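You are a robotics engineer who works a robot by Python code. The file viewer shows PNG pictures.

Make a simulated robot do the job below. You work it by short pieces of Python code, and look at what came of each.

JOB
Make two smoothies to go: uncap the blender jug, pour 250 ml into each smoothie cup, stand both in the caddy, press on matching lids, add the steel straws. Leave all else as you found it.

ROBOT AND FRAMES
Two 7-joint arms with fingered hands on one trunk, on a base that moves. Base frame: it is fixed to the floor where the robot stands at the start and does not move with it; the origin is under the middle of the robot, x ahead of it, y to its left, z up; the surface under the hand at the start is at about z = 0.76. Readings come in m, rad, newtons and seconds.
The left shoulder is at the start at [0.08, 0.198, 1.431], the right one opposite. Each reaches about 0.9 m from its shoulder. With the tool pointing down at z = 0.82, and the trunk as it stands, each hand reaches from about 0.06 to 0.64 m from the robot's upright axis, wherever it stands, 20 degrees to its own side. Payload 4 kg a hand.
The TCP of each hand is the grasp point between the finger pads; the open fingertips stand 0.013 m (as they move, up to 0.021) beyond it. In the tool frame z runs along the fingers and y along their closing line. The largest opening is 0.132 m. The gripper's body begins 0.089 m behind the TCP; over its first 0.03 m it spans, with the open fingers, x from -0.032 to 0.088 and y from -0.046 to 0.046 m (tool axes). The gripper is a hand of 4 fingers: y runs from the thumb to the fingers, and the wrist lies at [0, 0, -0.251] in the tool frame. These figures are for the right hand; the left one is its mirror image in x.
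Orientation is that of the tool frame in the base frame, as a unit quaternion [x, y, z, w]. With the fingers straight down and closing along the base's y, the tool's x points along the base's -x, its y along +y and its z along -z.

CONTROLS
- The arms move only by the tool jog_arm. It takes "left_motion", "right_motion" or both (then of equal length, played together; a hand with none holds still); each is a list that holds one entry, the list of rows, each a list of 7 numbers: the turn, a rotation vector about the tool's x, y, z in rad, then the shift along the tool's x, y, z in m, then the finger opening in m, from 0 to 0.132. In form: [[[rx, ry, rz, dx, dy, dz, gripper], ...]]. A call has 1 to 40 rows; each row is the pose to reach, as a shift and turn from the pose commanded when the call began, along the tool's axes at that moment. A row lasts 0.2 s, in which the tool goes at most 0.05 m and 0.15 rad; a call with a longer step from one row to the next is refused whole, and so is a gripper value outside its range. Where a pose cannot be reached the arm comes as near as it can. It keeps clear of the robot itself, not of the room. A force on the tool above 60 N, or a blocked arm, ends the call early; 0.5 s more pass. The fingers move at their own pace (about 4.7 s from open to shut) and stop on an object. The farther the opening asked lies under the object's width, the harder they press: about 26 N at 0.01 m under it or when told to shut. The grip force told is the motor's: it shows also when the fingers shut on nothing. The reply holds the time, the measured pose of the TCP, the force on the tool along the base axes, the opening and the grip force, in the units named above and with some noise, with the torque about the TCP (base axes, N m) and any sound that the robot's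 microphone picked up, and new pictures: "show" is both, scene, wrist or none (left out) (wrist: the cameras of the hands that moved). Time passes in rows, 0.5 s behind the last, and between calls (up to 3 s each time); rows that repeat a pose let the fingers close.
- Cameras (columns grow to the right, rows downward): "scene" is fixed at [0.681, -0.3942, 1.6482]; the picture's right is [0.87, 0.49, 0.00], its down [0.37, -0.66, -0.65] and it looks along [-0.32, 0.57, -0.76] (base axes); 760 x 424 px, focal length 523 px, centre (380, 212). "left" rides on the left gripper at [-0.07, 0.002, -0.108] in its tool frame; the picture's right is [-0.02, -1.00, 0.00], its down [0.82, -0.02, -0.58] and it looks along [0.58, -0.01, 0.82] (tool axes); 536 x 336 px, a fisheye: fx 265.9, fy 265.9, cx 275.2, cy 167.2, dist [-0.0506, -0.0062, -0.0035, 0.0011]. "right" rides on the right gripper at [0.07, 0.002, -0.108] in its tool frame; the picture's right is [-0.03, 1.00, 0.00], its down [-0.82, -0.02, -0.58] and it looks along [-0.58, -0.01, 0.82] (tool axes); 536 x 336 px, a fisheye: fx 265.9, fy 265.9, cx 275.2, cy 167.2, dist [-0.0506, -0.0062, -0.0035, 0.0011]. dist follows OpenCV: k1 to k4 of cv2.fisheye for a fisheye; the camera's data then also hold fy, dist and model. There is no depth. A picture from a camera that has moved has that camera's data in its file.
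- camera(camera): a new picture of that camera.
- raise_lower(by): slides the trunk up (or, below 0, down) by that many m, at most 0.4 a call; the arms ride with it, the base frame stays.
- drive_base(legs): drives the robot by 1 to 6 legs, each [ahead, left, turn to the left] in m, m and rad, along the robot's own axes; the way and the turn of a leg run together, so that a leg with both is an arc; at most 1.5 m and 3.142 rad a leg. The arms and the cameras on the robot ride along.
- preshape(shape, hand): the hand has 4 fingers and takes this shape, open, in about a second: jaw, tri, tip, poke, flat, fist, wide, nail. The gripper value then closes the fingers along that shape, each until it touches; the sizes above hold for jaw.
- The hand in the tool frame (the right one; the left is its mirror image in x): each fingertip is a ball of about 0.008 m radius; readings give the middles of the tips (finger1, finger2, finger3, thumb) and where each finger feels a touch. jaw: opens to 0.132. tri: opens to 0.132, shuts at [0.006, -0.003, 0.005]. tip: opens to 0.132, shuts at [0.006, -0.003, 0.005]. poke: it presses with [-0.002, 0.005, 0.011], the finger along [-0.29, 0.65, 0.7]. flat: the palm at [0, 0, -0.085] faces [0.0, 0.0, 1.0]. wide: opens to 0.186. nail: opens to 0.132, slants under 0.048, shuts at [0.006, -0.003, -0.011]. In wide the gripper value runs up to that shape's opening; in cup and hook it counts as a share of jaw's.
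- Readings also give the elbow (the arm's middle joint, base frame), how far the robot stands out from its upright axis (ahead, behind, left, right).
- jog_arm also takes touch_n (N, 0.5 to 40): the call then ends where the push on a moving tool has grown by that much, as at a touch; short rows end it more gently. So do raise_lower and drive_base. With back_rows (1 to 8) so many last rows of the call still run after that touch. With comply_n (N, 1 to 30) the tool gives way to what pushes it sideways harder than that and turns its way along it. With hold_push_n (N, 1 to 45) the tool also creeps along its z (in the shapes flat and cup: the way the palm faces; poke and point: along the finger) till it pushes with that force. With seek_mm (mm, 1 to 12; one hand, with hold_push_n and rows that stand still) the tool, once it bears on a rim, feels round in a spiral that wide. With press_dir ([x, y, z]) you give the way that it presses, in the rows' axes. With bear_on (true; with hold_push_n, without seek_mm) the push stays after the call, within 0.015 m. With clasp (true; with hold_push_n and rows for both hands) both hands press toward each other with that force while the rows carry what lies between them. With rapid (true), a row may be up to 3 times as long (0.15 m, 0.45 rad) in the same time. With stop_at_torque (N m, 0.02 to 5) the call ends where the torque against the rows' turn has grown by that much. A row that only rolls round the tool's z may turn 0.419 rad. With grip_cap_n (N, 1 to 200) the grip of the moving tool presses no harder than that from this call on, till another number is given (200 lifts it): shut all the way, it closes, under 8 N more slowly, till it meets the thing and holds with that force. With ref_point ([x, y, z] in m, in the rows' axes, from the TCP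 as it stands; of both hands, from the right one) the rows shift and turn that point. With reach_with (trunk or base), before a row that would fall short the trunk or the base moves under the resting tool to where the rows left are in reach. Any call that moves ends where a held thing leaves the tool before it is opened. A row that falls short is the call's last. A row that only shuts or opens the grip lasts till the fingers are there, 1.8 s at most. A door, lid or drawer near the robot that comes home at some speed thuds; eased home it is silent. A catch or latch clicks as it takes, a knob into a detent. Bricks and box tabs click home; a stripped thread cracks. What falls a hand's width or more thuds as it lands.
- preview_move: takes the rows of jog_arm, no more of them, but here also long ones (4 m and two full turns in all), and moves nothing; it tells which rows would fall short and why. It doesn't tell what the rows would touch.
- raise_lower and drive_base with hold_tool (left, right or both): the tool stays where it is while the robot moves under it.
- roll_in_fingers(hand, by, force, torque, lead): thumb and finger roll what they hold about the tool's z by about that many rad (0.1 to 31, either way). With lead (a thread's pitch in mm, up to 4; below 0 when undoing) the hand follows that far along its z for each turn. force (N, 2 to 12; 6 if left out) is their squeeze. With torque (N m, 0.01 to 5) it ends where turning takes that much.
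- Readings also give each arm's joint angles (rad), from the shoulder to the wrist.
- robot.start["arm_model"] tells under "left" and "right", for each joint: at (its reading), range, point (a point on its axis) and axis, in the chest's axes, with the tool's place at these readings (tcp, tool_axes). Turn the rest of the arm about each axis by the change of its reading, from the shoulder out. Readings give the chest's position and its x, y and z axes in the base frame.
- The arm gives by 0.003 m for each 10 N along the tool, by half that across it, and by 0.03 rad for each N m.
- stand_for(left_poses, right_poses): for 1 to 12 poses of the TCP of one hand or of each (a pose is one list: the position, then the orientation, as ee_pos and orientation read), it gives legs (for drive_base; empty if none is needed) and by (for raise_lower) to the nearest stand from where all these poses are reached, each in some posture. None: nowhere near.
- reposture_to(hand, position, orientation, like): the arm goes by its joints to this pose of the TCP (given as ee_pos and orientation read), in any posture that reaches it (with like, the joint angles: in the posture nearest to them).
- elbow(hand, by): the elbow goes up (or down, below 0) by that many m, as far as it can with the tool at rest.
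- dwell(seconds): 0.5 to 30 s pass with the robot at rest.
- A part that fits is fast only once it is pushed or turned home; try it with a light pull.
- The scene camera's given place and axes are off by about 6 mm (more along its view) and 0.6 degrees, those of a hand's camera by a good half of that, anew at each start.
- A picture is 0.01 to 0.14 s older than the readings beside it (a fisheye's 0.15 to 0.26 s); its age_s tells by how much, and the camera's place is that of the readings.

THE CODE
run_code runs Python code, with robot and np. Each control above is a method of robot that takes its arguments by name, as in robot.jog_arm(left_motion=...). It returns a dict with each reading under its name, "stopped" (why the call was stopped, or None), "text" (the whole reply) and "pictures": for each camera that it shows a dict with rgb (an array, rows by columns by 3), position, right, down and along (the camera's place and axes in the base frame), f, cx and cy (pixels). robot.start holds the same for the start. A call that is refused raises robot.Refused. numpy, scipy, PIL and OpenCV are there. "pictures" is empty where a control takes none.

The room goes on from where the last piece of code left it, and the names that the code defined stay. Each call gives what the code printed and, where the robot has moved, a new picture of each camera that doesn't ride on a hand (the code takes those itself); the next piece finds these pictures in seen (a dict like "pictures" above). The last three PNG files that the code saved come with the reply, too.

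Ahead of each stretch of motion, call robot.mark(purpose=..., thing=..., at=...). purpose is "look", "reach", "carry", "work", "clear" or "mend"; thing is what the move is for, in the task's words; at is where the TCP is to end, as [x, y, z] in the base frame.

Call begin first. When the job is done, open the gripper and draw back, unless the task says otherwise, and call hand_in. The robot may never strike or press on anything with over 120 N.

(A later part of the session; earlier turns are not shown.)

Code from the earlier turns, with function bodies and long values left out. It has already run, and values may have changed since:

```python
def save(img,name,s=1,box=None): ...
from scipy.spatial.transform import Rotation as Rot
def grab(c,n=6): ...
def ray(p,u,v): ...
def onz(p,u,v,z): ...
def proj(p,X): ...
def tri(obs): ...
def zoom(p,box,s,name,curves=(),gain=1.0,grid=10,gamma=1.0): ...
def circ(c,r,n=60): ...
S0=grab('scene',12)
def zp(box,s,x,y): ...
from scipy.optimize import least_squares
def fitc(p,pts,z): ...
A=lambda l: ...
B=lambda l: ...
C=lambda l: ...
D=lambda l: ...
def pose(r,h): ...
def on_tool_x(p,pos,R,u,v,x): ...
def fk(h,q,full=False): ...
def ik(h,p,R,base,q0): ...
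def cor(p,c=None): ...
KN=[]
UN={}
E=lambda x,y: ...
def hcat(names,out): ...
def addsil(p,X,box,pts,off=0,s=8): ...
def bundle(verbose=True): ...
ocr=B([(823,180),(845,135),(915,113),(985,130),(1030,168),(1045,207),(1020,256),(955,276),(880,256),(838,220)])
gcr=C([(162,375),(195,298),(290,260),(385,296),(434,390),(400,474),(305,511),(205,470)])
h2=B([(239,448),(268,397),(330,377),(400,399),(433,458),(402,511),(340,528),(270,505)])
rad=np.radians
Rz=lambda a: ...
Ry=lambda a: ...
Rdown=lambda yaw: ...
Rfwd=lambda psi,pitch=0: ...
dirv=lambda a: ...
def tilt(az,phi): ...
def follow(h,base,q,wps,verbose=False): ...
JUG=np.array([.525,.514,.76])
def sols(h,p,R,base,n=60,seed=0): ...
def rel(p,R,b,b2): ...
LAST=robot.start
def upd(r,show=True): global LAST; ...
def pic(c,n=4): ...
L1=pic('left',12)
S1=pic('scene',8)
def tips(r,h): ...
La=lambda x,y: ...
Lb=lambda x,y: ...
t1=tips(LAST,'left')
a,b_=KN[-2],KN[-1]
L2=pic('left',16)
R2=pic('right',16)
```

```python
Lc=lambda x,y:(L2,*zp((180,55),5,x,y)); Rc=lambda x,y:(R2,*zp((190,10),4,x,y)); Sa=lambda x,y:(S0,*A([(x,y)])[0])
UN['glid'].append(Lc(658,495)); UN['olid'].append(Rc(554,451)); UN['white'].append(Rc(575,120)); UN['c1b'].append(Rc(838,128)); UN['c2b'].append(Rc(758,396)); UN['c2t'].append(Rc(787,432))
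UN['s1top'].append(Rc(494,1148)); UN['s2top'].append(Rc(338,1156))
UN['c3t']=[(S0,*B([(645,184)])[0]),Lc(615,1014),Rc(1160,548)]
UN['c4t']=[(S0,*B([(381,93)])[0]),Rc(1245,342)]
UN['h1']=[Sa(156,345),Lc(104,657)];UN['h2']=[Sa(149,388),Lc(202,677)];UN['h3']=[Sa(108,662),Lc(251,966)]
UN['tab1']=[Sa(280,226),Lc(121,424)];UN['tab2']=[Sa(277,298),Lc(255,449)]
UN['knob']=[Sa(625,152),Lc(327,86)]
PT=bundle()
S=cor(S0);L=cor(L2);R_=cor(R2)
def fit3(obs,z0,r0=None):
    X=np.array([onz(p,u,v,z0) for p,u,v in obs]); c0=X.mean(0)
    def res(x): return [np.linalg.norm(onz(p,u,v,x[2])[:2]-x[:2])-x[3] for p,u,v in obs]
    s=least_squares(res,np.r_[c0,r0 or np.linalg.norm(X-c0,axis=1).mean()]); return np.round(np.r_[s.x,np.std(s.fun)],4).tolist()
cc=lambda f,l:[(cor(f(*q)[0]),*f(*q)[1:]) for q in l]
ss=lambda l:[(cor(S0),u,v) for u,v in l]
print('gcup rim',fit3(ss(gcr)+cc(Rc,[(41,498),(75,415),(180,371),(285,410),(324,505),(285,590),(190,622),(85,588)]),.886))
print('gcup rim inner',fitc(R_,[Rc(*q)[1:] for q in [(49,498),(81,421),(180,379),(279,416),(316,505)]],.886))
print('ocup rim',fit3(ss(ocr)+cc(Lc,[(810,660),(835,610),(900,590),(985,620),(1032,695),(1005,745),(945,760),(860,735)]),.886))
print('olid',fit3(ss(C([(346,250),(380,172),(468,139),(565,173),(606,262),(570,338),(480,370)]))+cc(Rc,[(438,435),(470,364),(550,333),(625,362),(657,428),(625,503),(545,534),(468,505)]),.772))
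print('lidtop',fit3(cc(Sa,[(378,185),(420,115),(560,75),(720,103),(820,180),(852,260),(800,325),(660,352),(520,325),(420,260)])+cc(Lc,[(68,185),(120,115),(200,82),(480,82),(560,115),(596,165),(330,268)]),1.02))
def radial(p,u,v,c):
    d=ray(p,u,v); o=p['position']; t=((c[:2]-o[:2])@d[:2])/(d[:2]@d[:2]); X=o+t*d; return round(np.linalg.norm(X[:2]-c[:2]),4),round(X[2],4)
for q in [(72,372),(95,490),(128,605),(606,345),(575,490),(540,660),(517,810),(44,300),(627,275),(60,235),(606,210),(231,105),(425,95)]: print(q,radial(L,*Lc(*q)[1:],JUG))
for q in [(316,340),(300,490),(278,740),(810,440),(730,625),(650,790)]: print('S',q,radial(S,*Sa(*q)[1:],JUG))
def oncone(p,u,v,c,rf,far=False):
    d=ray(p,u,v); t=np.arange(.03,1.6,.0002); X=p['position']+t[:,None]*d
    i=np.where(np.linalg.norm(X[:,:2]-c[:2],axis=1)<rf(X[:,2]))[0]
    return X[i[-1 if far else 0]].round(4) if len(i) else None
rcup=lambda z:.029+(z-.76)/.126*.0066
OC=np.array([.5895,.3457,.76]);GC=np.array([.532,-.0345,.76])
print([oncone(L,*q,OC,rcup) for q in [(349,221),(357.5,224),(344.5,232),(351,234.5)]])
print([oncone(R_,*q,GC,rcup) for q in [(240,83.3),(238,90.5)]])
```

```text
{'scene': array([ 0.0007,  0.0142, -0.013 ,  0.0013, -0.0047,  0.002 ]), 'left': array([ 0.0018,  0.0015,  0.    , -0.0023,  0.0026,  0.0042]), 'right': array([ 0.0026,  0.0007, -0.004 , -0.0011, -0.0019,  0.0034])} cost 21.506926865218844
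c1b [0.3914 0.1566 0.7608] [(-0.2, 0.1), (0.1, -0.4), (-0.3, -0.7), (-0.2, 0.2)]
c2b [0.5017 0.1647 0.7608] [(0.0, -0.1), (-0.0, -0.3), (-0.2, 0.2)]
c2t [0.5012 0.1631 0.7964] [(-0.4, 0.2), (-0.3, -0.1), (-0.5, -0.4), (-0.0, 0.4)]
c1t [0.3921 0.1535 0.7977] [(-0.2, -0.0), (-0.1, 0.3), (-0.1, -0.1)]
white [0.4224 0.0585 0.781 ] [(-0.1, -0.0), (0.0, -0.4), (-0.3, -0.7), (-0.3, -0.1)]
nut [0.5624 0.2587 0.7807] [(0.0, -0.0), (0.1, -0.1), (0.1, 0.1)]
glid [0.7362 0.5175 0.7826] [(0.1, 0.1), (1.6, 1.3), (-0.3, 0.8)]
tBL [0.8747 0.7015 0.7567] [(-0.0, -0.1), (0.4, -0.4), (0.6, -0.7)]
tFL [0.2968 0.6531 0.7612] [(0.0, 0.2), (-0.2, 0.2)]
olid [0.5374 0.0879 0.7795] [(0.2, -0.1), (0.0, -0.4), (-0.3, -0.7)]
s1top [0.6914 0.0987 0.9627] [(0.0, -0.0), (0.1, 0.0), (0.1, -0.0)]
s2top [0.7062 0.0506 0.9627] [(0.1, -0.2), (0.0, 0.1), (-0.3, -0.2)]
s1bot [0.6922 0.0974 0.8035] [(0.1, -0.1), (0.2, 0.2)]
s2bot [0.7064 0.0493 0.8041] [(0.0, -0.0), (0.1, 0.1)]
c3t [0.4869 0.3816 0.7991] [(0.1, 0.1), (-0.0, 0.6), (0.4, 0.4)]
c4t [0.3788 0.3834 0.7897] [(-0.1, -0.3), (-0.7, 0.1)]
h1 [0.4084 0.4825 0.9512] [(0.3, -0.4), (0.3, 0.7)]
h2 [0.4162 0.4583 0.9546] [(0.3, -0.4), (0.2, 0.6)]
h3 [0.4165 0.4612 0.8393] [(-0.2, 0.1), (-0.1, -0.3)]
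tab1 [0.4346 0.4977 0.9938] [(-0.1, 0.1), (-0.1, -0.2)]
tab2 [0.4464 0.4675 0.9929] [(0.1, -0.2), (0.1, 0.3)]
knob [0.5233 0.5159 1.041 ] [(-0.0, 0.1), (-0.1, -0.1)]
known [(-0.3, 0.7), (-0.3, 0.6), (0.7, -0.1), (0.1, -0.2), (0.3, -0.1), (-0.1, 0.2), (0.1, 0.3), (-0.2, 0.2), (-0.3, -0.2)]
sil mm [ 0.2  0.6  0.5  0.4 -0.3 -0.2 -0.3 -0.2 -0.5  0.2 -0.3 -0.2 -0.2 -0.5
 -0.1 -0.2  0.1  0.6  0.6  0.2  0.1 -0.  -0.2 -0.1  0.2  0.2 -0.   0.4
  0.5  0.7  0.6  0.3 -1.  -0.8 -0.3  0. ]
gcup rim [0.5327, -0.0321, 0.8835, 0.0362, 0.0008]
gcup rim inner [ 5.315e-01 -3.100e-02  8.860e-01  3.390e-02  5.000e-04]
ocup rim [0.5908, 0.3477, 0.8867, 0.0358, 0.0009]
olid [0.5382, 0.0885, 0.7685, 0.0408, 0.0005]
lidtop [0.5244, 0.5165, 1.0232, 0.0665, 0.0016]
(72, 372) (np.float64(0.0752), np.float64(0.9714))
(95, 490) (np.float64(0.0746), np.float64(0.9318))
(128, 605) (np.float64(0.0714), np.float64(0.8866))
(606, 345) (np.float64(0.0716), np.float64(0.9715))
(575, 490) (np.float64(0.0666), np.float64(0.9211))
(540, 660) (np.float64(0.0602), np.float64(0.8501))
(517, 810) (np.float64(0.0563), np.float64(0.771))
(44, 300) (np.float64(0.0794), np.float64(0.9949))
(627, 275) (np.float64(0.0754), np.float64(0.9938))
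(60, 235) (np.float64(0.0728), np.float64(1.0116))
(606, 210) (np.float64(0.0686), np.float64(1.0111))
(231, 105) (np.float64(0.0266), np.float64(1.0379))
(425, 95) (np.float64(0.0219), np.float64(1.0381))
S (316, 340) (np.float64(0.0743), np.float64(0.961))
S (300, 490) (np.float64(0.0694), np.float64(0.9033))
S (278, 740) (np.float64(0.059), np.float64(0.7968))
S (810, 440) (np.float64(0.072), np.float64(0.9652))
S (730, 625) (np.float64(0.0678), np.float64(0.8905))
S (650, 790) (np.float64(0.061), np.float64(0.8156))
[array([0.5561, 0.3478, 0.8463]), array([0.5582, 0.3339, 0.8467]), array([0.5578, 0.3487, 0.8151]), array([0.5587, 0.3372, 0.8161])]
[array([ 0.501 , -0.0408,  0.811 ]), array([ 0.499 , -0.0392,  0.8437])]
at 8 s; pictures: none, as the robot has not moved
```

```python
from scipy.interpolate import PchipInterpolator
JUG=np.array([.524,.516,.76]); OC=np.array([.5903,.347,.76]); GC=np.array([.5324,-.033,.76])
GRIP={'left':.132,'right':.132}
def path(h,wps,v=.035,w=.11,n=None,g=None,start=None):
    """smooth poses through waypoints [(p,R)], eased in and out"""
    p0,R0_=start or pose(LAST,h)
    ps=[p0]+[np.array(a[0],float) for a in wps]; Rs=[R0_]+[a[1] for a in wps]
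    qs=[Rot.from_matrix(R).as_quat() for R in Rs]
    for i in range(1,len(qs)):
        if qs[i]@qs[i-1]<0: qs[i]=-qs[i]
    d=[max(np.linalg.norm(ps[i+1]-ps[i])/v,Rot.from_matrix(Rs[i+1]@Rs[i].T).magnitude()/w,1e-3) for i in range(len(wps))]
    s=np.r_[0,np.cumsum(d)]; f=PchipInterpolator(s,np.c_[ps,qs])
    if n is None: n=int(np.ceil(s[-1]))+2
    wt=np.minimum(1,np.minimum(np.arange(1,n+1),np.arange(n,0,-1))/3.); t=np.cumsum(wt)/wt.sum()*s[-1]
    o=f(np.clip(t,0,s[-1]))
    return [(a[:3],Rot.from_quat(a[3:]).as_matrix()) for a in o]
def rows(h,poses,g=None,start=None):
    p0,R0_=start or pose(LAST,h)
    g=GRIP[h] if g is None else g
    gs=np.broadcast_to(g,len(poses))
    return [[np.r_[Rot.from_matrix(R0_.T@R).as_rotvec(),R0_.T@(p-p0),gg].tolist() for (p,R),gg in zip(poses,gs)]]
def go(h,wps,g=None,v=.035,w=.11,n=None,preview=False,quiet=False,**kw):
    m=rows(h,path(h,wps,v,w,n),g)
    if preview:
        r=robot.preview_move(**{h+'_motion':m}); print(len(m[0]),r['text']); return r
    GRIP[h]=m[0][-1][6]
    return upd(robot.jog_arm(**{h+'_motion':m},**kw),not quiet)
def go2(wl,wr,gl=None,gr=None,v=.035,w=.11,n=None,preview=False,**kw):
    n=n or max(len(path('left',wl,v,w)),len(path('right',wr,v,w)))
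    ml=rows('left',path('left',wl,v,w,n),gl); mr=rows('right',path('right',wr,v,w,n),gr)
    if preview:
        r=robot.preview_move(left_motion=ml,right_motion=mr); print(n,r['text']); return r
    GRIP['left']=ml[0][-1][6]; GRIP['right']=mr[0][-1][6]
    return upd(robot.jog_arm(left_motion=ml,right_motion=mr,**kw))
def grip(h,g,n=1,**kw):
    GRIP[h]=g
    return upd(robot.jog_arm(**{h+'_motion':[[[0,0,0,0,0,0,g]]*n]},**kw))
go('right',[([.52,.25,1.15],Rdown(40)),([.524,.516,1.17],Rdown(60)),([.524,.516,1.11],Rdown(60)),([.524,.516,1.11],Rdown(10)),([.524,.516,1.17],Rdown(10))],preview=True)
```

```text
30 right hand would fall short: row 3, 4, 5, 6, 7, 8, 9, 10, 11, 12, 13, 14, 15, 16, 17, 18, 19, 20, 21, 22, 23, 24, 25, 26, 27, 28, 29, 30 (row 3: the arm would meet the robot's body; short by 0.035 m and 0.052 rad; another posture of the arm reaches the last pose; with reach_with the robot looks for a place from which the rows are in reach)
right fingertips at the last pose, as now bent (base frame): [[0.492, 0.585, 1.166], [0.527, 0.591, 1.166], [0.553, 0.445, 1.166], [0.517, 0.439, 1.166]]
at 8 s; pictures: scene
```

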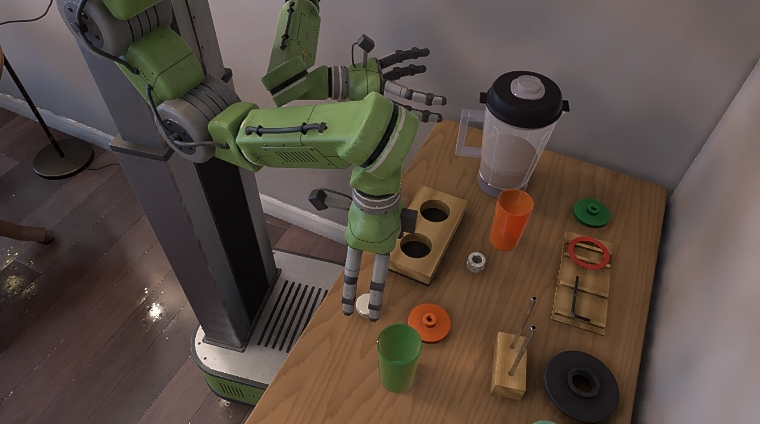

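```python
for wp in [[([.50,.05,1.014],Rdown(25))],[([.48,.10,1.014],Rdown(15))],[([.47,-.005,1.07],Rdown(15))],[([.56,.1,1.06],Rdown(25))],
           [([.57,.13,1.05],Rdown(25)),([.58,.33,1.11],Rdown(45)),([.524,.516,1.16],Rdown(60))],
           [([.57,.13,1.04],Rdown(25)),([.58,.33,1.08],Rdown(45)),([.524,.516,1.11],Rdown(60))]]:
    go('right',wp,preview=True)
```

```text
4 every row is in reach
right fingertips at the last pose, as now bent (base frame): [[0.451, 0.108, 1.01], [0.483, 0.124, 1.01], [0.546, -0.011, 1.01], [0.513, -0.026, 1.01]]
6 every row is in reach
right fingertips at the last pose, as now bent (base frame): [[0.442, 0.166, 1.01], [0.477, 0.175, 1.01], [0.515, 0.032, 1.01], [0.48, 0.023, 1.01]]
4 right hand would fall short: row 2, 3, 4 (row 2: the arm would meet the robot's body; short by 0.018 m and 0.0 rad; no clear posture reaches the last pose from here; it does with the base 0.0 m ahead and 0.1 to the left; it does with the tool turned by [-0.244, -0.07, 0.0] rad about the base axes; with reach_with the robot looks for a place from which the rows are in reach)
right fingertips at the last pose, as now bent (base frame): [[0.432, 0.061, 1.066], [0.466, 0.07, 1.066], [0.505, -0.073, 1.066], [0.47, -0.082, 1.066]]
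7 every row is in reach
right fingertips at the last pose, as now bent (base frame): [[0.511, 0.158, 1.056], [0.543, 0.174, 1.056], [0.606, 0.04, 1.056], [0.573, 0.024, 1.056]]
19 every row is in reach
right fingertips at the last pose, as now bent (base frame): [[0.449, 0.536, 1.156], [0.467, 0.568, 1.156], [0.595, 0.494, 1.156], [0.577, 0.462, 1.156]]
19 every row is in reach
right fingertips at the last pose, as now bent (base frame): [[0.449, 0.536, 1.106], [0.467, 0.568, 1.106], [0.595, 0.494, 1.106], [0.577, 0.462, 1.106]]
at 8 s; pictures: scene
```

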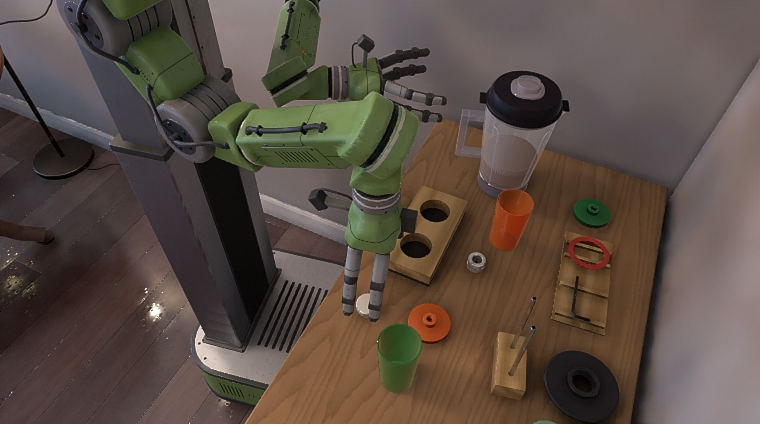

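```python
base_=[([.57,.13,1.05],Rdown(25)),([.58,.33,1.11],Rdown(45)),([.524,.516,1.165],Rdown(65))]
for dz in [0,.05,.09]:
    go('right',base_+[([.524,.516,1.006+dz],Rdown(65)),([.524,.516,1.006+dz],Rdown(15)),([.524,.516,1.06+dz],Rdown(15))],preview=True)
for dz in [0,.05,.09]:
    go('left',[([.44,.415,.89+dz],Rfwd(50)),([.524,.516,.89+dz],Rfwd(50)),([.495,.52,.89+dz],Rfwd(75))],preview=True)
```

```text
33 every row is in reach
right fingertips at the last pose, as now bent (base frame): [[0.486, 0.582, 1.056], [0.521, 0.591, 1.056], [0.559, 0.448, 1.056], [0.524, 0.439, 1.056]]
32 every row is in reach
right fingertips at the last pose, as now bent (base frame): [[0.486, 0.582, 1.106], [0.52, 0.591, 1.106], [0.559, 0.448, 1.106], [0.524, 0.439, 1.106]]
31 every row is in reach
right fingertips at the last pose, as now bent (base frame): [[0.486, 0.582, 1.146], [0.521, 0.591, 1.146], [0.559, 0.448, 1.146], [0.524, 0.439, 1.146]]
16 left hand would fall short: row 16 (row 16: the arm is stretched; short by 0.006 m and 0.052 rad; the last pose is in reach with the trunk moved by -0.1 m; with reach_with the robot looks for a place from which the rows are in reach)
left fingertips at the last pose, as now bent (base frame): [[0.424, 0.542, 0.91], [0.424, 0.542, 0.874], [0.567, 0.504, 0.874], [0.567, 0.504, 0.91]]
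15 every row is in reach
left fingertips at the last pose, as now bent (base frame): [[0.423, 0.542, 0.96], [0.423, 0.542, 0.924], [0.566, 0.504, 0.924], [0.566, 0.504, 0.96]]
14 every row is in reach
left fingertips at the last pose, as now bent (base frame): [[0.423, 0.542, 1.0], [0.423, 0.542, 0.964], [0.566, 0.504, 0.964], [0.566, 0.504, 1.0]]
at 8 s; pictures: scene
```

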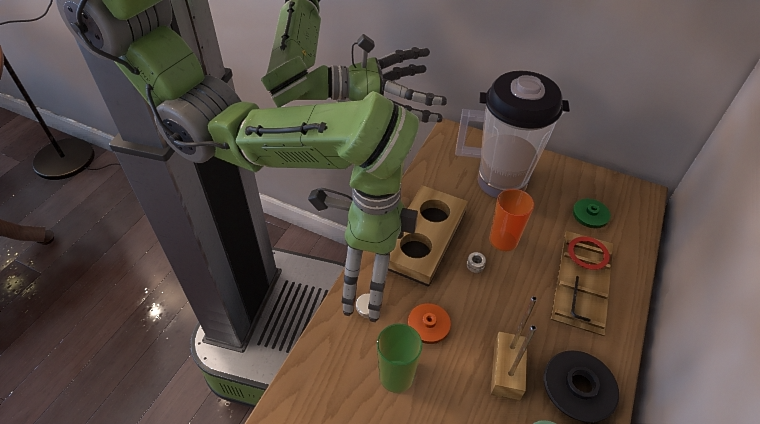

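```python
upd(robot.preshape(shape='wide',hand='left'),False)
robot.mark(purpose='reach',thing='blender jug lid',at=[.524,.516,1.006])
upd(robot.preshape(shape='wide',hand='right'))
print(LAST['left_fingertips'])
GRIP.update(left=.186,right=.186)
go2([([.385,.362,1.0],Rfwd(46,0))],[([.57,.13,1.05],Rdown(25)),([.58,.33,1.11],Rdown(45)),([.524,.516,1.15],Rdown(65))],gl=.158,gr=.168)
upd(robot.raise_lower(by=-.08))
print(LAST['left_fingertips'],LAST['right_fingertips'])
L3=pic('left',8); R3=pic('right',6)
jugc=[circ([*JUG[:2],1.023],.0665),circ([*JUG[:2],.993],.0775),circ([*JUG[:2],.89],.0682),circ([*JUG[:2],.762],.058)]
zoom(cor(L3),(0,0,536,336),2,'l.png',jugc,gain=1.4,grid=20); zoom(cor(R3),(0,0,536,336),2,'r.png',jugc[:2],gain=1.4,grid=20)
```

```text
t 9.4 stopped None base [0.0477, 0.1694, 0.253] chest z 1.433 {}
  left [0.3774, 0.3542, 1.0794] z [ 0.797  0.598 -0.088] F [-0.1, 0.2, -0.4] T [-0.01, 0.0, 0.0] w 0.1861 g 0.1 q [-1.33 -0.93  0.93  1.48  0.95  2.11 -0.62]
  right [0.47, -0.0061, 1.0138] z [-0.002  0.002 -1.   ] F [-0.3, -0.6, -0.6] T [0.03, 0.0, -0.01] w 0.1857 g 0.0 q [ 0.28 -0.66  1.11  1.58  1.96  2.74  0.11]
[[-0.0179, 0.1018, -0.0115], [0.0178, 0.1018, -0.0122], [0.0182, -0.1022, -0.0119], [-0.0177, -0.1005, -0.0139]]
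t 14.4 stopped None base [0.0477, 0.1694, 0.253] chest z 1.4326 {"left joints allow a turn about the tool's z of": [2.793, -3.491], "right joints allow a turn about the tool's z of": [2.618, -3.665]}
  left [0.3823, 0.3628, 1.0009] z [ 0.7    0.714 -0.001] F [-0.7, 0.7, 0.4] T [0.03, -0.03, -0.05] w 0.1549 g 0.0 q [-1.26 -0.61  0.75  1.11  0.84  2.25 -0.47]
  right [0.5195, 0.5176, 1.1511] z [ 0.    -0.004 -1.   ] F [0.6, 0.3, 1.4] T [-0.04, -0.01, 0.02] w 0.1683 g 0.1 q [-0.73  1.01  0.42  0.42  2.27  2.34  0.55]
t 16.1 stopped None base [0.0477, 0.1694, 0.253] chest z 1.3527 {}
  left [0.3827, 0.3627, 0.9211] z [ 0.7    0.714 -0.002] F [-0.1, 0.0, -0.2] T [0.0, -0.01, 0.0] w 0.1549 g 0.0 q [-1.26 -0.61  0.74  1.12  0.84  2.25 -0.48]
  right [0.5209, 0.5176, 1.0709] z [-0.002 -0.004 -1.   ] F [-0.5, 0.3, 0.2] T [-0.03, -0.02, 0.0] w 0.1683 g 0.1 q [-0.73  1.01  0.42  0.4   2.28  2.33  0.56]
[[-0.0184, 0.0876, -0.0024], [0.0185, 0.0874, -0.0017], [0.0179, -0.0871, -0.0023], [-0.0181, -0.0864, -0.0017]] [[0.0184, 0.0914, -0.0063], [-0.0181, 0.0917, -0.0064], [-0.0178, -0.0924, -0.006], [0.0175, -0.0912, -0.0075]]
at 16 s; pictures: scene, l.png, r.png
```

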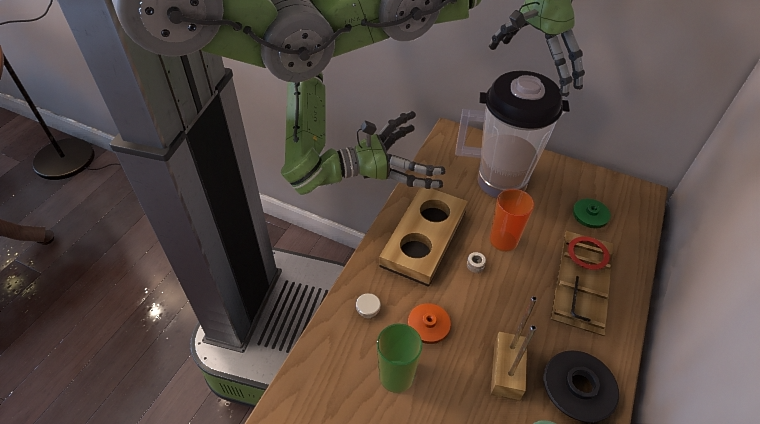

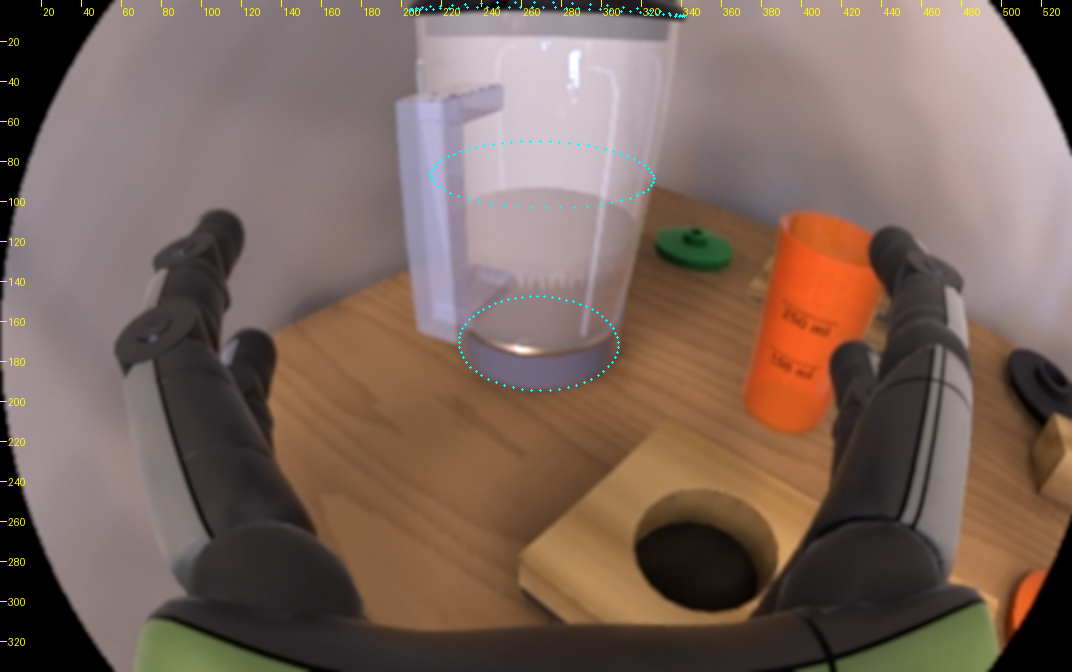

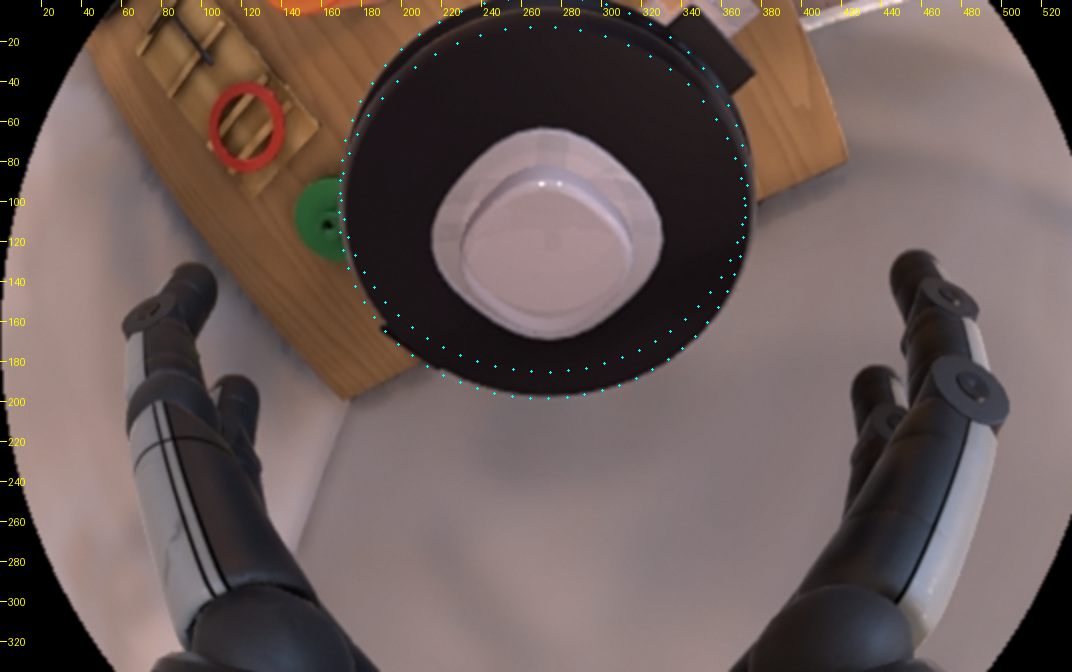

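```python
L3=pic('left',16)
zoom(cor(L3),(360,95,450,225),8,'a.png',[circ([*OC[:2],z],rcup(z),30) for z in [.761,.855,.886]],gain=1.2)
rj=lambda z:.0682+(z-.89)*.085
zoom(cor(L3),(190,0,350,210),5,'b.png',[circ([*JUG[:2],z],rj(z)-.003,40) for z in [.79,.85]],gain=1.3)
hcat(['a.png','b.png'],'l.png')
go('right',[([.524,.5165,1.008],Rdown(65))],g=np.linspace(.164,.15,5),n=5,v=.02)
grip('right',.124,2)
print(LAST['text'])
R4=pic('right',4); zoom(cor(R4),(0,0,536,336),2,'r.png',jugc[:2],gain=1.4,grid=20)
```

```text
t 18.1 stopped None base [0.0477, 0.1694, 0.253] chest z 1.3529 {"right joints allow a turn about the tool's z of": [2.269, -3.665]}
  left [0.3827, 0.3625, 0.9208] z [ 0.698  0.717 -0.001] F [-1.0, -0.5, -0.4] T [-0.03, 0.01, 0.03] w 0.1549 g 0.0 q [-1.26 -0.61  0.74  1.12  0.84  2.25 -0.47]
  right [0.5223, 0.5171, 1.0079] z [ 0.002  0.004 -1.   ] F [1.0, -0.5, 0.2] T [-0.01, -0.02, -0.02] w 0.1484 g 0.1 q [-0.73  0.98  0.29  0.48  2.39  2.16  0.66]
t 19.4 stopped None base [0.0477, 0.1694, 0.253] chest z 1.353 {'left_mean force': [-0.08, -0.22, -0.04], 'right_mean force': [0.58, -0.09, 0.63], 'right_touch': [[0.0168, 0.0682, 0.0009], [-0.0185, 0.068, 0.0016], [-0.0171, -0.0673, 0.0008], [0.0179, -0.0677, -0.0009]], "right joints allow a turn about the tool's z of": [2.269, -3.665]}
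  left [0.3828, 0.3625, 0.9207] z [ 0.7    0.714 -0.002] F [-0.1, 0.2, -0.2] T [0.01, -0.02, 0.0] w 0.1549 g 0.1 q [-1.26 -0.61  0.74  1.12  0.84  2.25 -0.47]
  right [0.5226, 0.517, 1.0084] z [ 0.002  0.004 -1.   ] F [0.8, -1.0, 1.5] T [-0.01, -0.04, -0.01] w 0.1276 g 13.6 q [-0.73  0.98  0.29  0.48  2.38  2.16  0.66]
t: 19.4
left_ee_pos: [0.3828, 0.3625, 0.9207]
left_orientation: [-0.276, 0.652, 0.272, 0.652]
left_ft_force: [-0.1, 0.2, -0.2]
left_mean force: [-0.08, -0.22, -0.04]
left_wrist_torque: [0.01, -0.02, 0.0]
left_width: 0.1549
left_gripper_force: 0.1
left_shape: wide
left_fingertips: [[-0.0184, 0.0876, -0.0024], [0.0185, 0.0874, -0.0017], [0.0179, -0.0871, -0.0023], [-0.0181, -0.0864, -0.0017]]
left_joint angles: [-1.265, -0.609, 0.737, 1.119, 0.838, 2.251, -0.473]
left_elbow: [0.0578, 0.4165, 1.0524]
right_ee_pos: [0.5226, 0.517, 1.0084]
right_orientation: [-0.538, 0.843, 0.001, 0.002]
right_ft_force: [0.8, -1.0, 1.5]
right_mean force: [0.58, -0.09, 0.63]
right_wrist_torque: [-0.01, -0.04, -0.01]
right_width: 0.1276
right_gripper_force: 13.6
right_shape: wide
right_fingertips: [[0.0181, 0.0743, 0.0042], [-0.0185, 0.0739, 0.0053], [-0.0176, -0.0736, 0.0054], [0.019, -0.0744, 0.0043]]
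right_touch: [[0.0168, 0.0682, 0.0009], [-0.0185, 0.068, 0.0016], [-0.0171, -0.0673, 0.0008], [0.0179, -0.0677, -0.0009]]
right_joint angles: [-0.726, 0.979, 0.286, 0.482, 2.384, 2.164, 0.66]
right_elbow: [0.3516, 0.2604, 1.2418]
right joints allow a turn about the tool's z of: [2.269, -3.665]
trunk travel left (down, up): [-0.762, 0.078]
robot x, y, heading: [0.0477, 0.1694, 0.253]
stands out: [0.626, 0.275, 0.372, 0.292]
chest position: [0.0516, 0.1736, 1.353]
chest axes: [[0.9674, 0.2534, -0.0018], [-0.2534, 0.9674, -0.001], [0.0015, 0.0014, 1.0]]
at 19 s; pictures: scene, l.png, r.png
```

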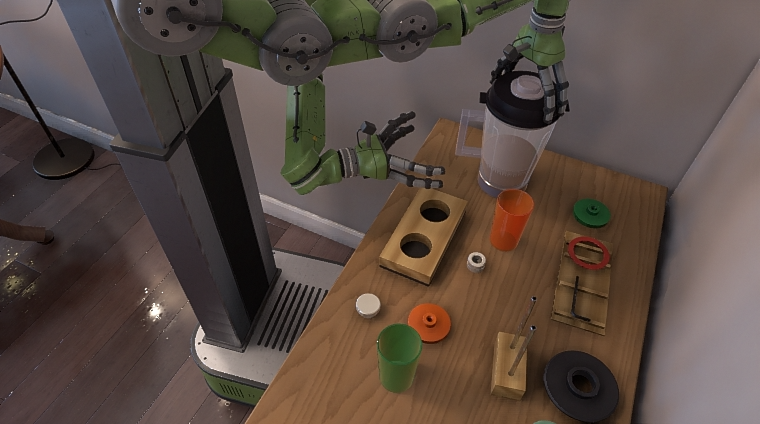

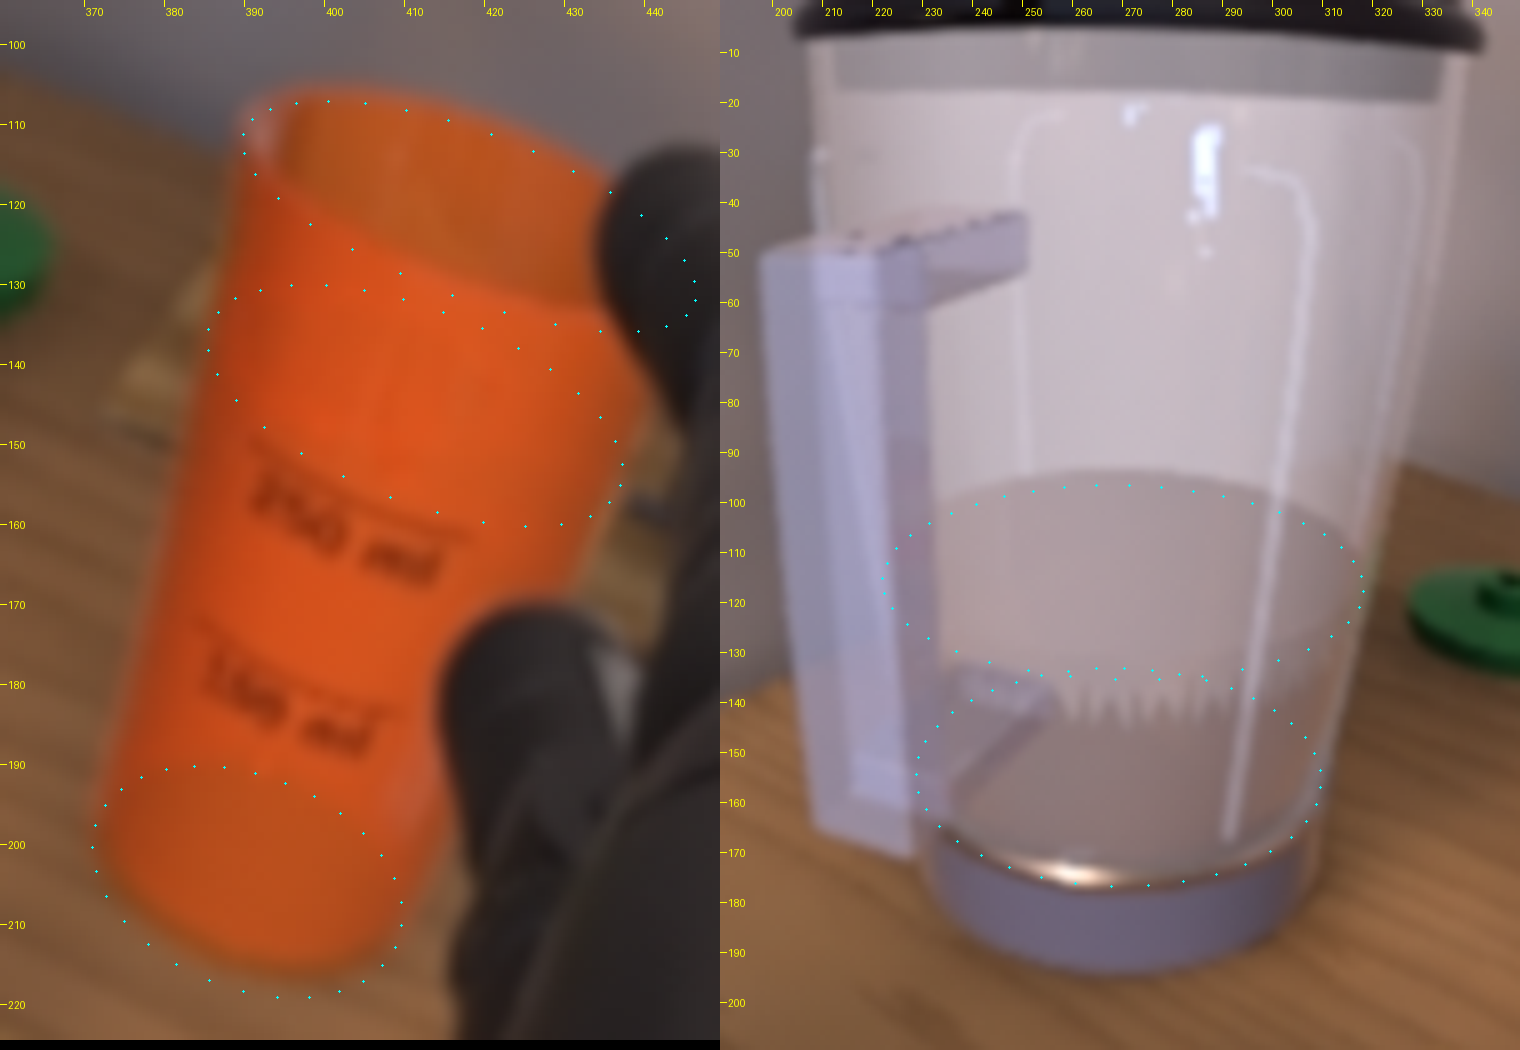

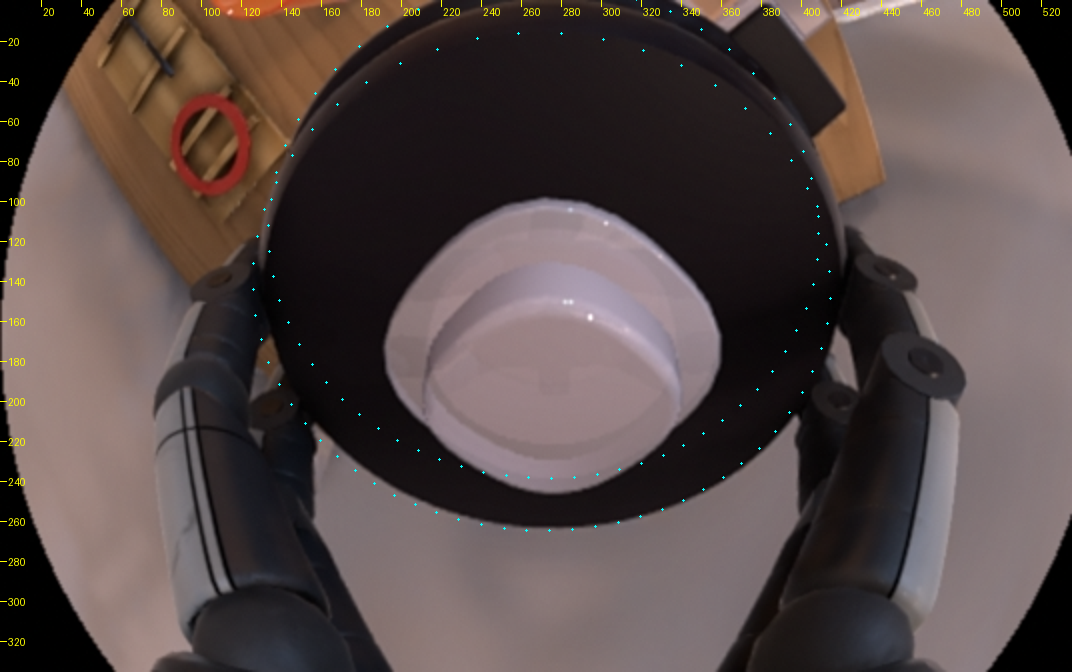

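```python
p,_=pose(LAST,'right')
robot.mark(purpose='work',thing='blender jug lid',at=p.tolist())
go('right',[(p,Rdown(17))],g=.11,w=.09,stop_at_torque=1.5)
L4=pic('left',6); zoom(cor(L4),(0,0,536,336),2,'l.png',jugc,gain=1.4,grid=20)
```

```text
t 22.2 stopped None base [0.0477, 0.1694, 0.253] chest z 1.3529 {'right_touch': [[0.0173, 0.0674, 0.0013], [-0.0175, 0.0675, 0.0024], [-0.0172, -0.0666, 0.0022], [0.019, -0.0682, -0.0014]], "right joints allow a turn about the tool's z of": [1.571, -4.538]}
  left [0.3829, 0.3627, 0.9206] z [ 0.697  0.717 -0.001] F [0.2, -0.3, -0.3] T [0.02, 0.0, 0.0] w 0.1549 g 0.0 q [-1.26 -0.61  0.74  1.12  0.84  2.25 -0.47]
  right [0.5255, 0.516, 1.0088] z [ 0.001 -0.004 -1.   ] F [0.3, 1.1, -2.8] T [0.03, 0.03, 0.14] w 0.1276 g 26.1 q [-0.72  1.01  0.18  0.58  2.35  2.22  1.47]
at 22 s; pictures: scene, l.png
```

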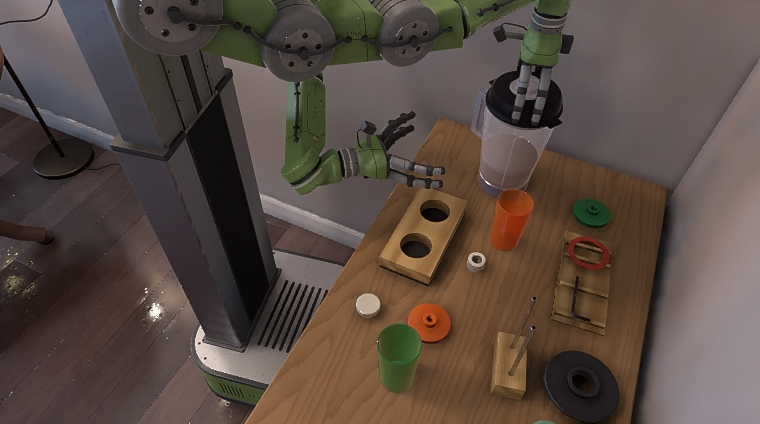

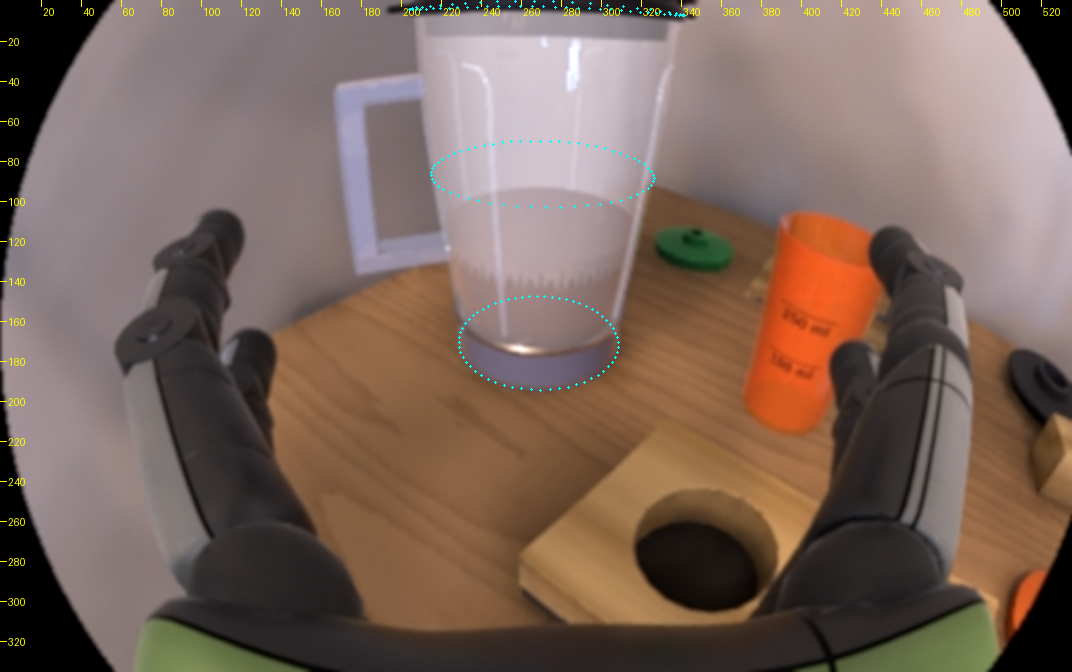

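```python
Lq=cor(L4)
def handle_pts(az,c=JUG):
    o=[]
    for t in [-.012,.012]:
        for r_,z in [(.121,.952),(.121,.839),(.106,.938),(.106,.853)]:
            o.append(np.r_[(c+dirv(az)*r_+dirv(az+90)*t)[:2],z])
    return np.array(o)
zoom(Lq,(150,20,260,160),6,'h.png',[handle_pts(153.5)],gain=1.3)
PSI=52
tg=np.r_[(JUG-dirv(PSI)*.002)[:2],.893]
robot.mark(purpose='reach',thing='blender jug',at=tg.tolist())
go('left',[(tg-dirv(PSI)*.11,Rfwd(PSI)),(tg-dirv(PSI)*.055,Rfwd(PSI))],g=.151,v=.03)
print(LAST['left_fingertips'],'err',(pose(LAST,'left')[0]-(tg-dirv(PSI)*.055))@Rfwd(PSI))
L5=pic('left',6); zoom(cor(L5),(0,0,536,336),2,'l.png',[handle_pts(153.5),circ([*JUG[:2],.911],.07),tg+np.array(LAST['left_fingertips'])@Rfwd(PSI).T],gain=1.4,grid=20)
```

```text
t 25.1 stopped None base [0.0477, 0.1694, 0.253] chest z 1.3523 {'right_touch': [[0.0178, 0.0683, 0.001], [-0.0185, 0.0686, 0.0021], [-0.0169, -0.0676, 0.0026], [0.0178, -0.0682, -0.0009]], "left joints allow a turn about the tool's z of": [3.142, -3.142]}
  left [0.4899, 0.4711, 0.8971] z [0.615 0.789 0.003] F [0.1, -0.1, -0.5] T [-0.01, -0.02, -0.01] w 0.1489 g 0.1 q [-0.67 -0.39  0.6   0.99  1.    1.6  -0.1 ]
  right [0.5254, 0.516, 1.0088] z [ 0.001 -0.004 -1.   ] F [2.5, 0.9, -3.0] T [0.01, -0.03, 0.06] w 0.1281 g 25.6 q [-0.72  1.01  0.18  0.58  2.35  2.22  1.47]
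[[-0.0186, 0.0838, -0.0003], [0.0185, 0.0841, 0.0005], [0.0184, -0.0842, 0.0001], [-0.0178, -0.0836, -0.0004]] err [-0.0041     -0.00077203  0.00062426]
at 25 s; pictures: scene, h.png, l.png
```

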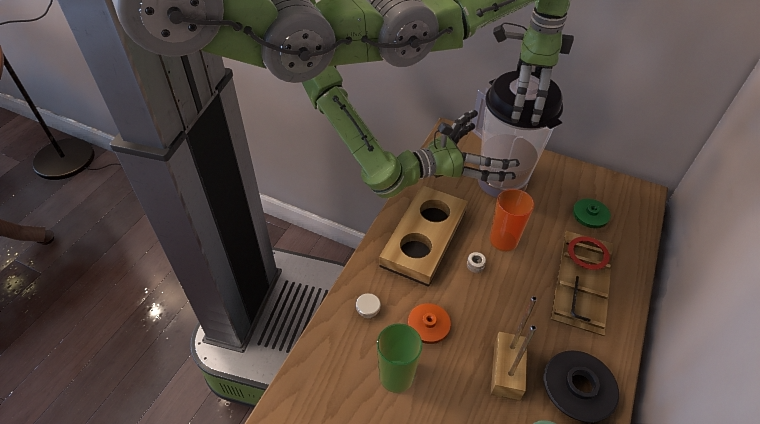

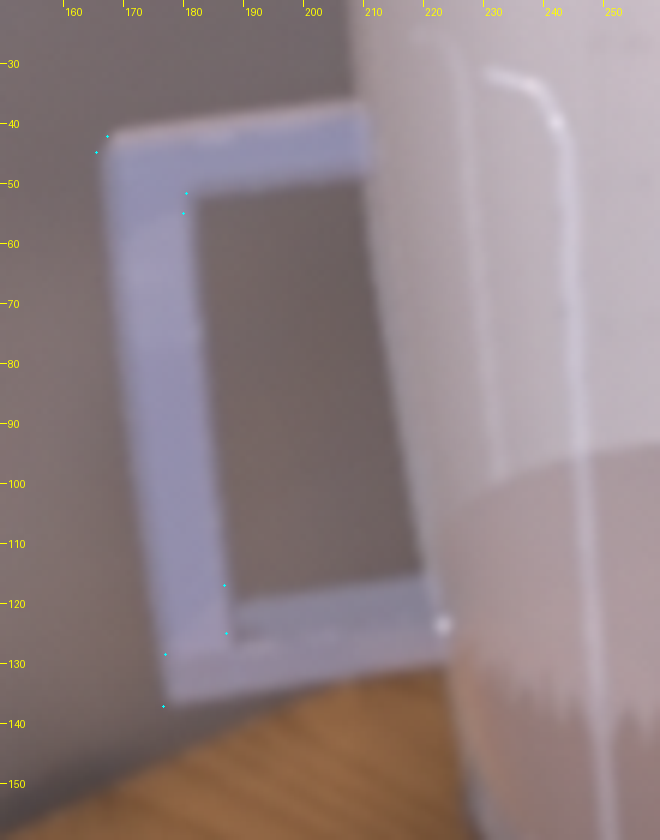

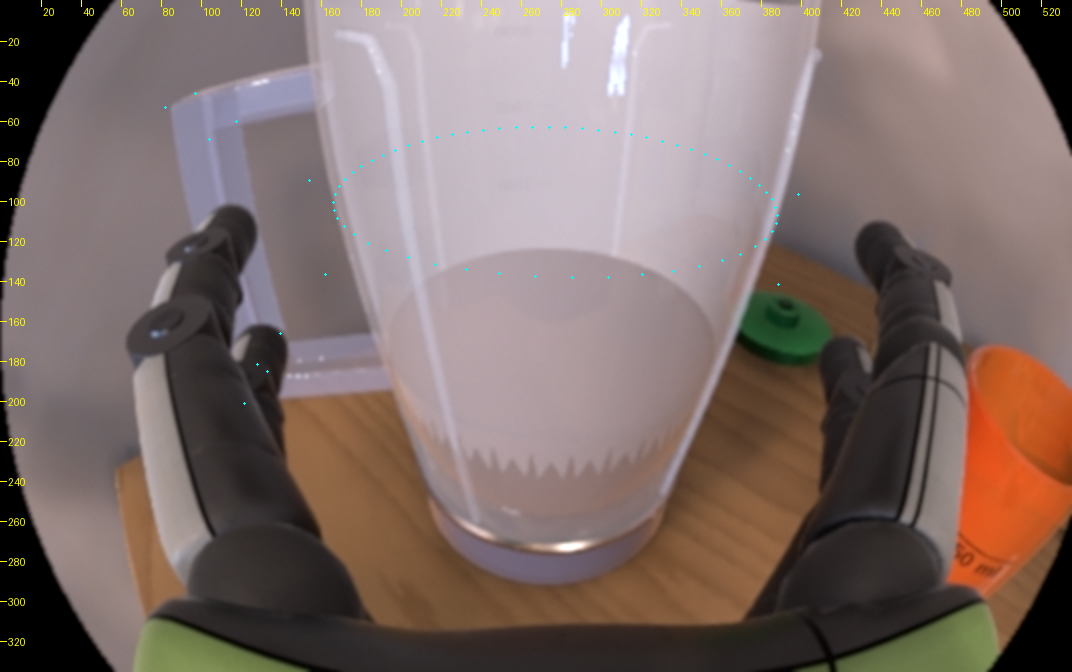

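```python
tg=np.r_[JUG[:2],.891]
go('left',[(tg,Rfwd(PSI))],v=.02)
grip('left',.11,2)
print(LAST['left_fingertips'])
L6=pic('left',6); zoom(cor(L6),(0,0,536,336),2,'l.png',[circ([*JUG[:2],.762],.058)],gain=1.4,grid=20)
```

```text
t 26.6 stopped None base [0.0477, 0.1693, 0.253] chest z 1.3523 {'right_touch': [[0.0169, 0.068, 0.0022], [-0.0184, 0.0681, 0.0012], [-0.0171, -0.0666, 0.0025], [0.018, -0.0682, -0.0008]], "left joints allow a turn about the tool's z of": [3.316, -2.967]}
  left [0.5227, 0.5166, 0.8924] z [ 0.612  0.791 -0.004] F [1.1, -0.4, -0.5] T [0.0, 0.0, -0.01] w 0.1489 g 0.0 q [-0.48 -0.31  0.56  0.94  1.01  1.38  0.01]
  right [0.5254, 0.516, 1.0088] z [ 0.001 -0.004 -1.   ] F [0.6, -0.4, -2.7] T [0.02, -0.03, 0.04] w 0.1281 g 25.3 q [-0.72  1.01  0.18  0.58  2.35  2.22  1.47]
t 28.3 stopped None base [0.0477, 0.1693, 0.253] chest z 1.3523 {'left_mean force': [0.46, -1.36, 0.19], 'left_touch': [[-0.0188, 0.0649, -0.0033], [0.0182, 0.0619, 0.0029], [0.0176, -0.0649, -0.0011], [-0.0191, -0.0671, -0.0104]], 'right_mean force': [1.33, 0.33, -3.01], 'right_touch': [[0.0168, 0.0687, 0.0024], [-0.0181, 0.0679, 0.002], [-0.0171, -0.0671, 0.0021], [0.0172, -0.0678, -0.0009]], "left joints allow a turn about the tool's z of": [3.316, -2.967]}
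  left [0.5225, 0.5167, 0.8922] z [ 0.614  0.789 -0.004] F [-0.8, -2.8, 0.3] T [0.01, -0.03, 0.03] w 0.1245 g 26.3 q [-0.48 -0.31  0.56  0.94  1.01  1.38  0.01]
  right [0.5253, 0.5159, 1.0088] z [ 0.001 -0.004 -1.   ] F [1.5, 0.3, -3.0] T [0.03, -0.06, -0.06] w 0.1281 g 25.7 q [-0.72  1.01  0.18  0.58  2.35  2.22  1.47]
[[-0.0186, 0.0706, 0.005], [0.0179, 0.0668, 0.0074], [0.0185, -0.0695, 0.0044], [-0.0183, -0.0741, 0.0037]]
at 28 s; pictures: scene, l.png
```

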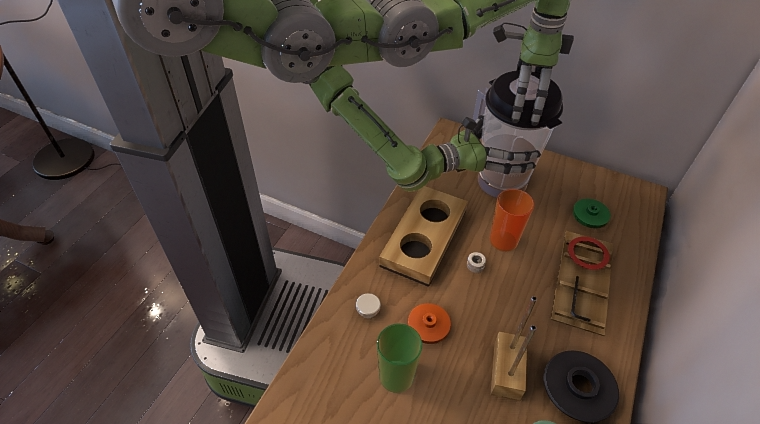

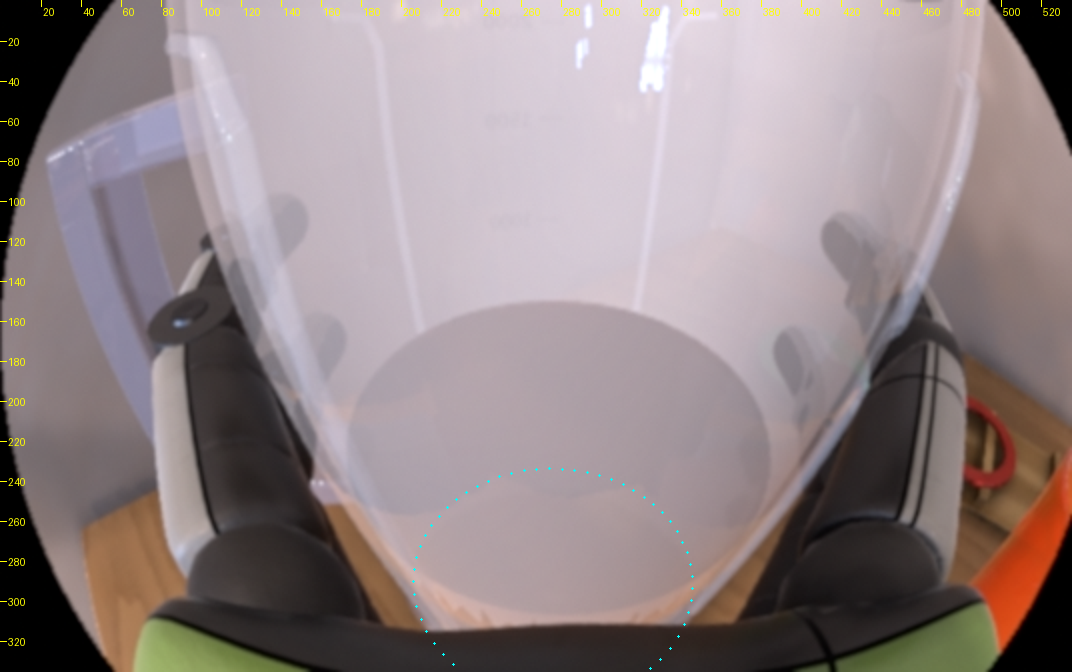

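```python
G0=pose(LAST,'left')
p,R=pose(LAST,'right')
robot.mark(purpose='work',thing='blender jug lid',at=(p+[0,0,.045]).tolist())
zs=[.002,.005,.008,.011,.014,.018,.024,.032,.040,.045]
upd(robot.jog_arm(right_motion=rows('right',[(p+[0,0,z],R) for z in zs])))
R5=pic('right',4); zoom(cor(R5),(0,0,536,336),2,'r.png',gain=1.4,grid=20)
S5=pic('scene',4); zoom(S5,(420,20,600,220),5,'s.png',gain=1.4)
```

```text
t 30.8 stopped None base [0.0477, 0.1694, 0.253] chest z 1.3523 {'left_touch': [[-0.0187, 0.0652, -0.0028], [0.018, 0.0615, 0.002], [0.0176, -0.0651, -0.0009], [-0.019, -0.0682, -0.0098]], 'right_touch': [[0.0161, 0.0692, 0.0018], [-0.0181, 0.0678, 0.0021], [-0.0173, -0.0669, 0.0014], [0.0175, -0.0687, -0.0004]], "right joints allow a turn about the tool's z of": [1.571, -4.538], 'heard': 'pop'}
  left [0.5225, 0.517, 0.8922] z [ 0.612  0.791 -0.006] F [0.7, -0.7, 0.1] T [-0.02, -0.05, 0.06] w 0.1245 g 26.1 q [-0.48 -0.31  0.56  0.94  1.01  1.38  0.02]
  right [0.5249, 0.5158, 1.0531] z [ 0.001 -0.006 -1.   ] F [-0.1, -0.1, -1.8] T [0.0, -0.01, 0.02] w 0.1276 g 25.8 q [-0.72  1.02  0.27  0.56  2.26  2.36  1.38]
at 31 s; pictures: scene, r.png, s.png
```

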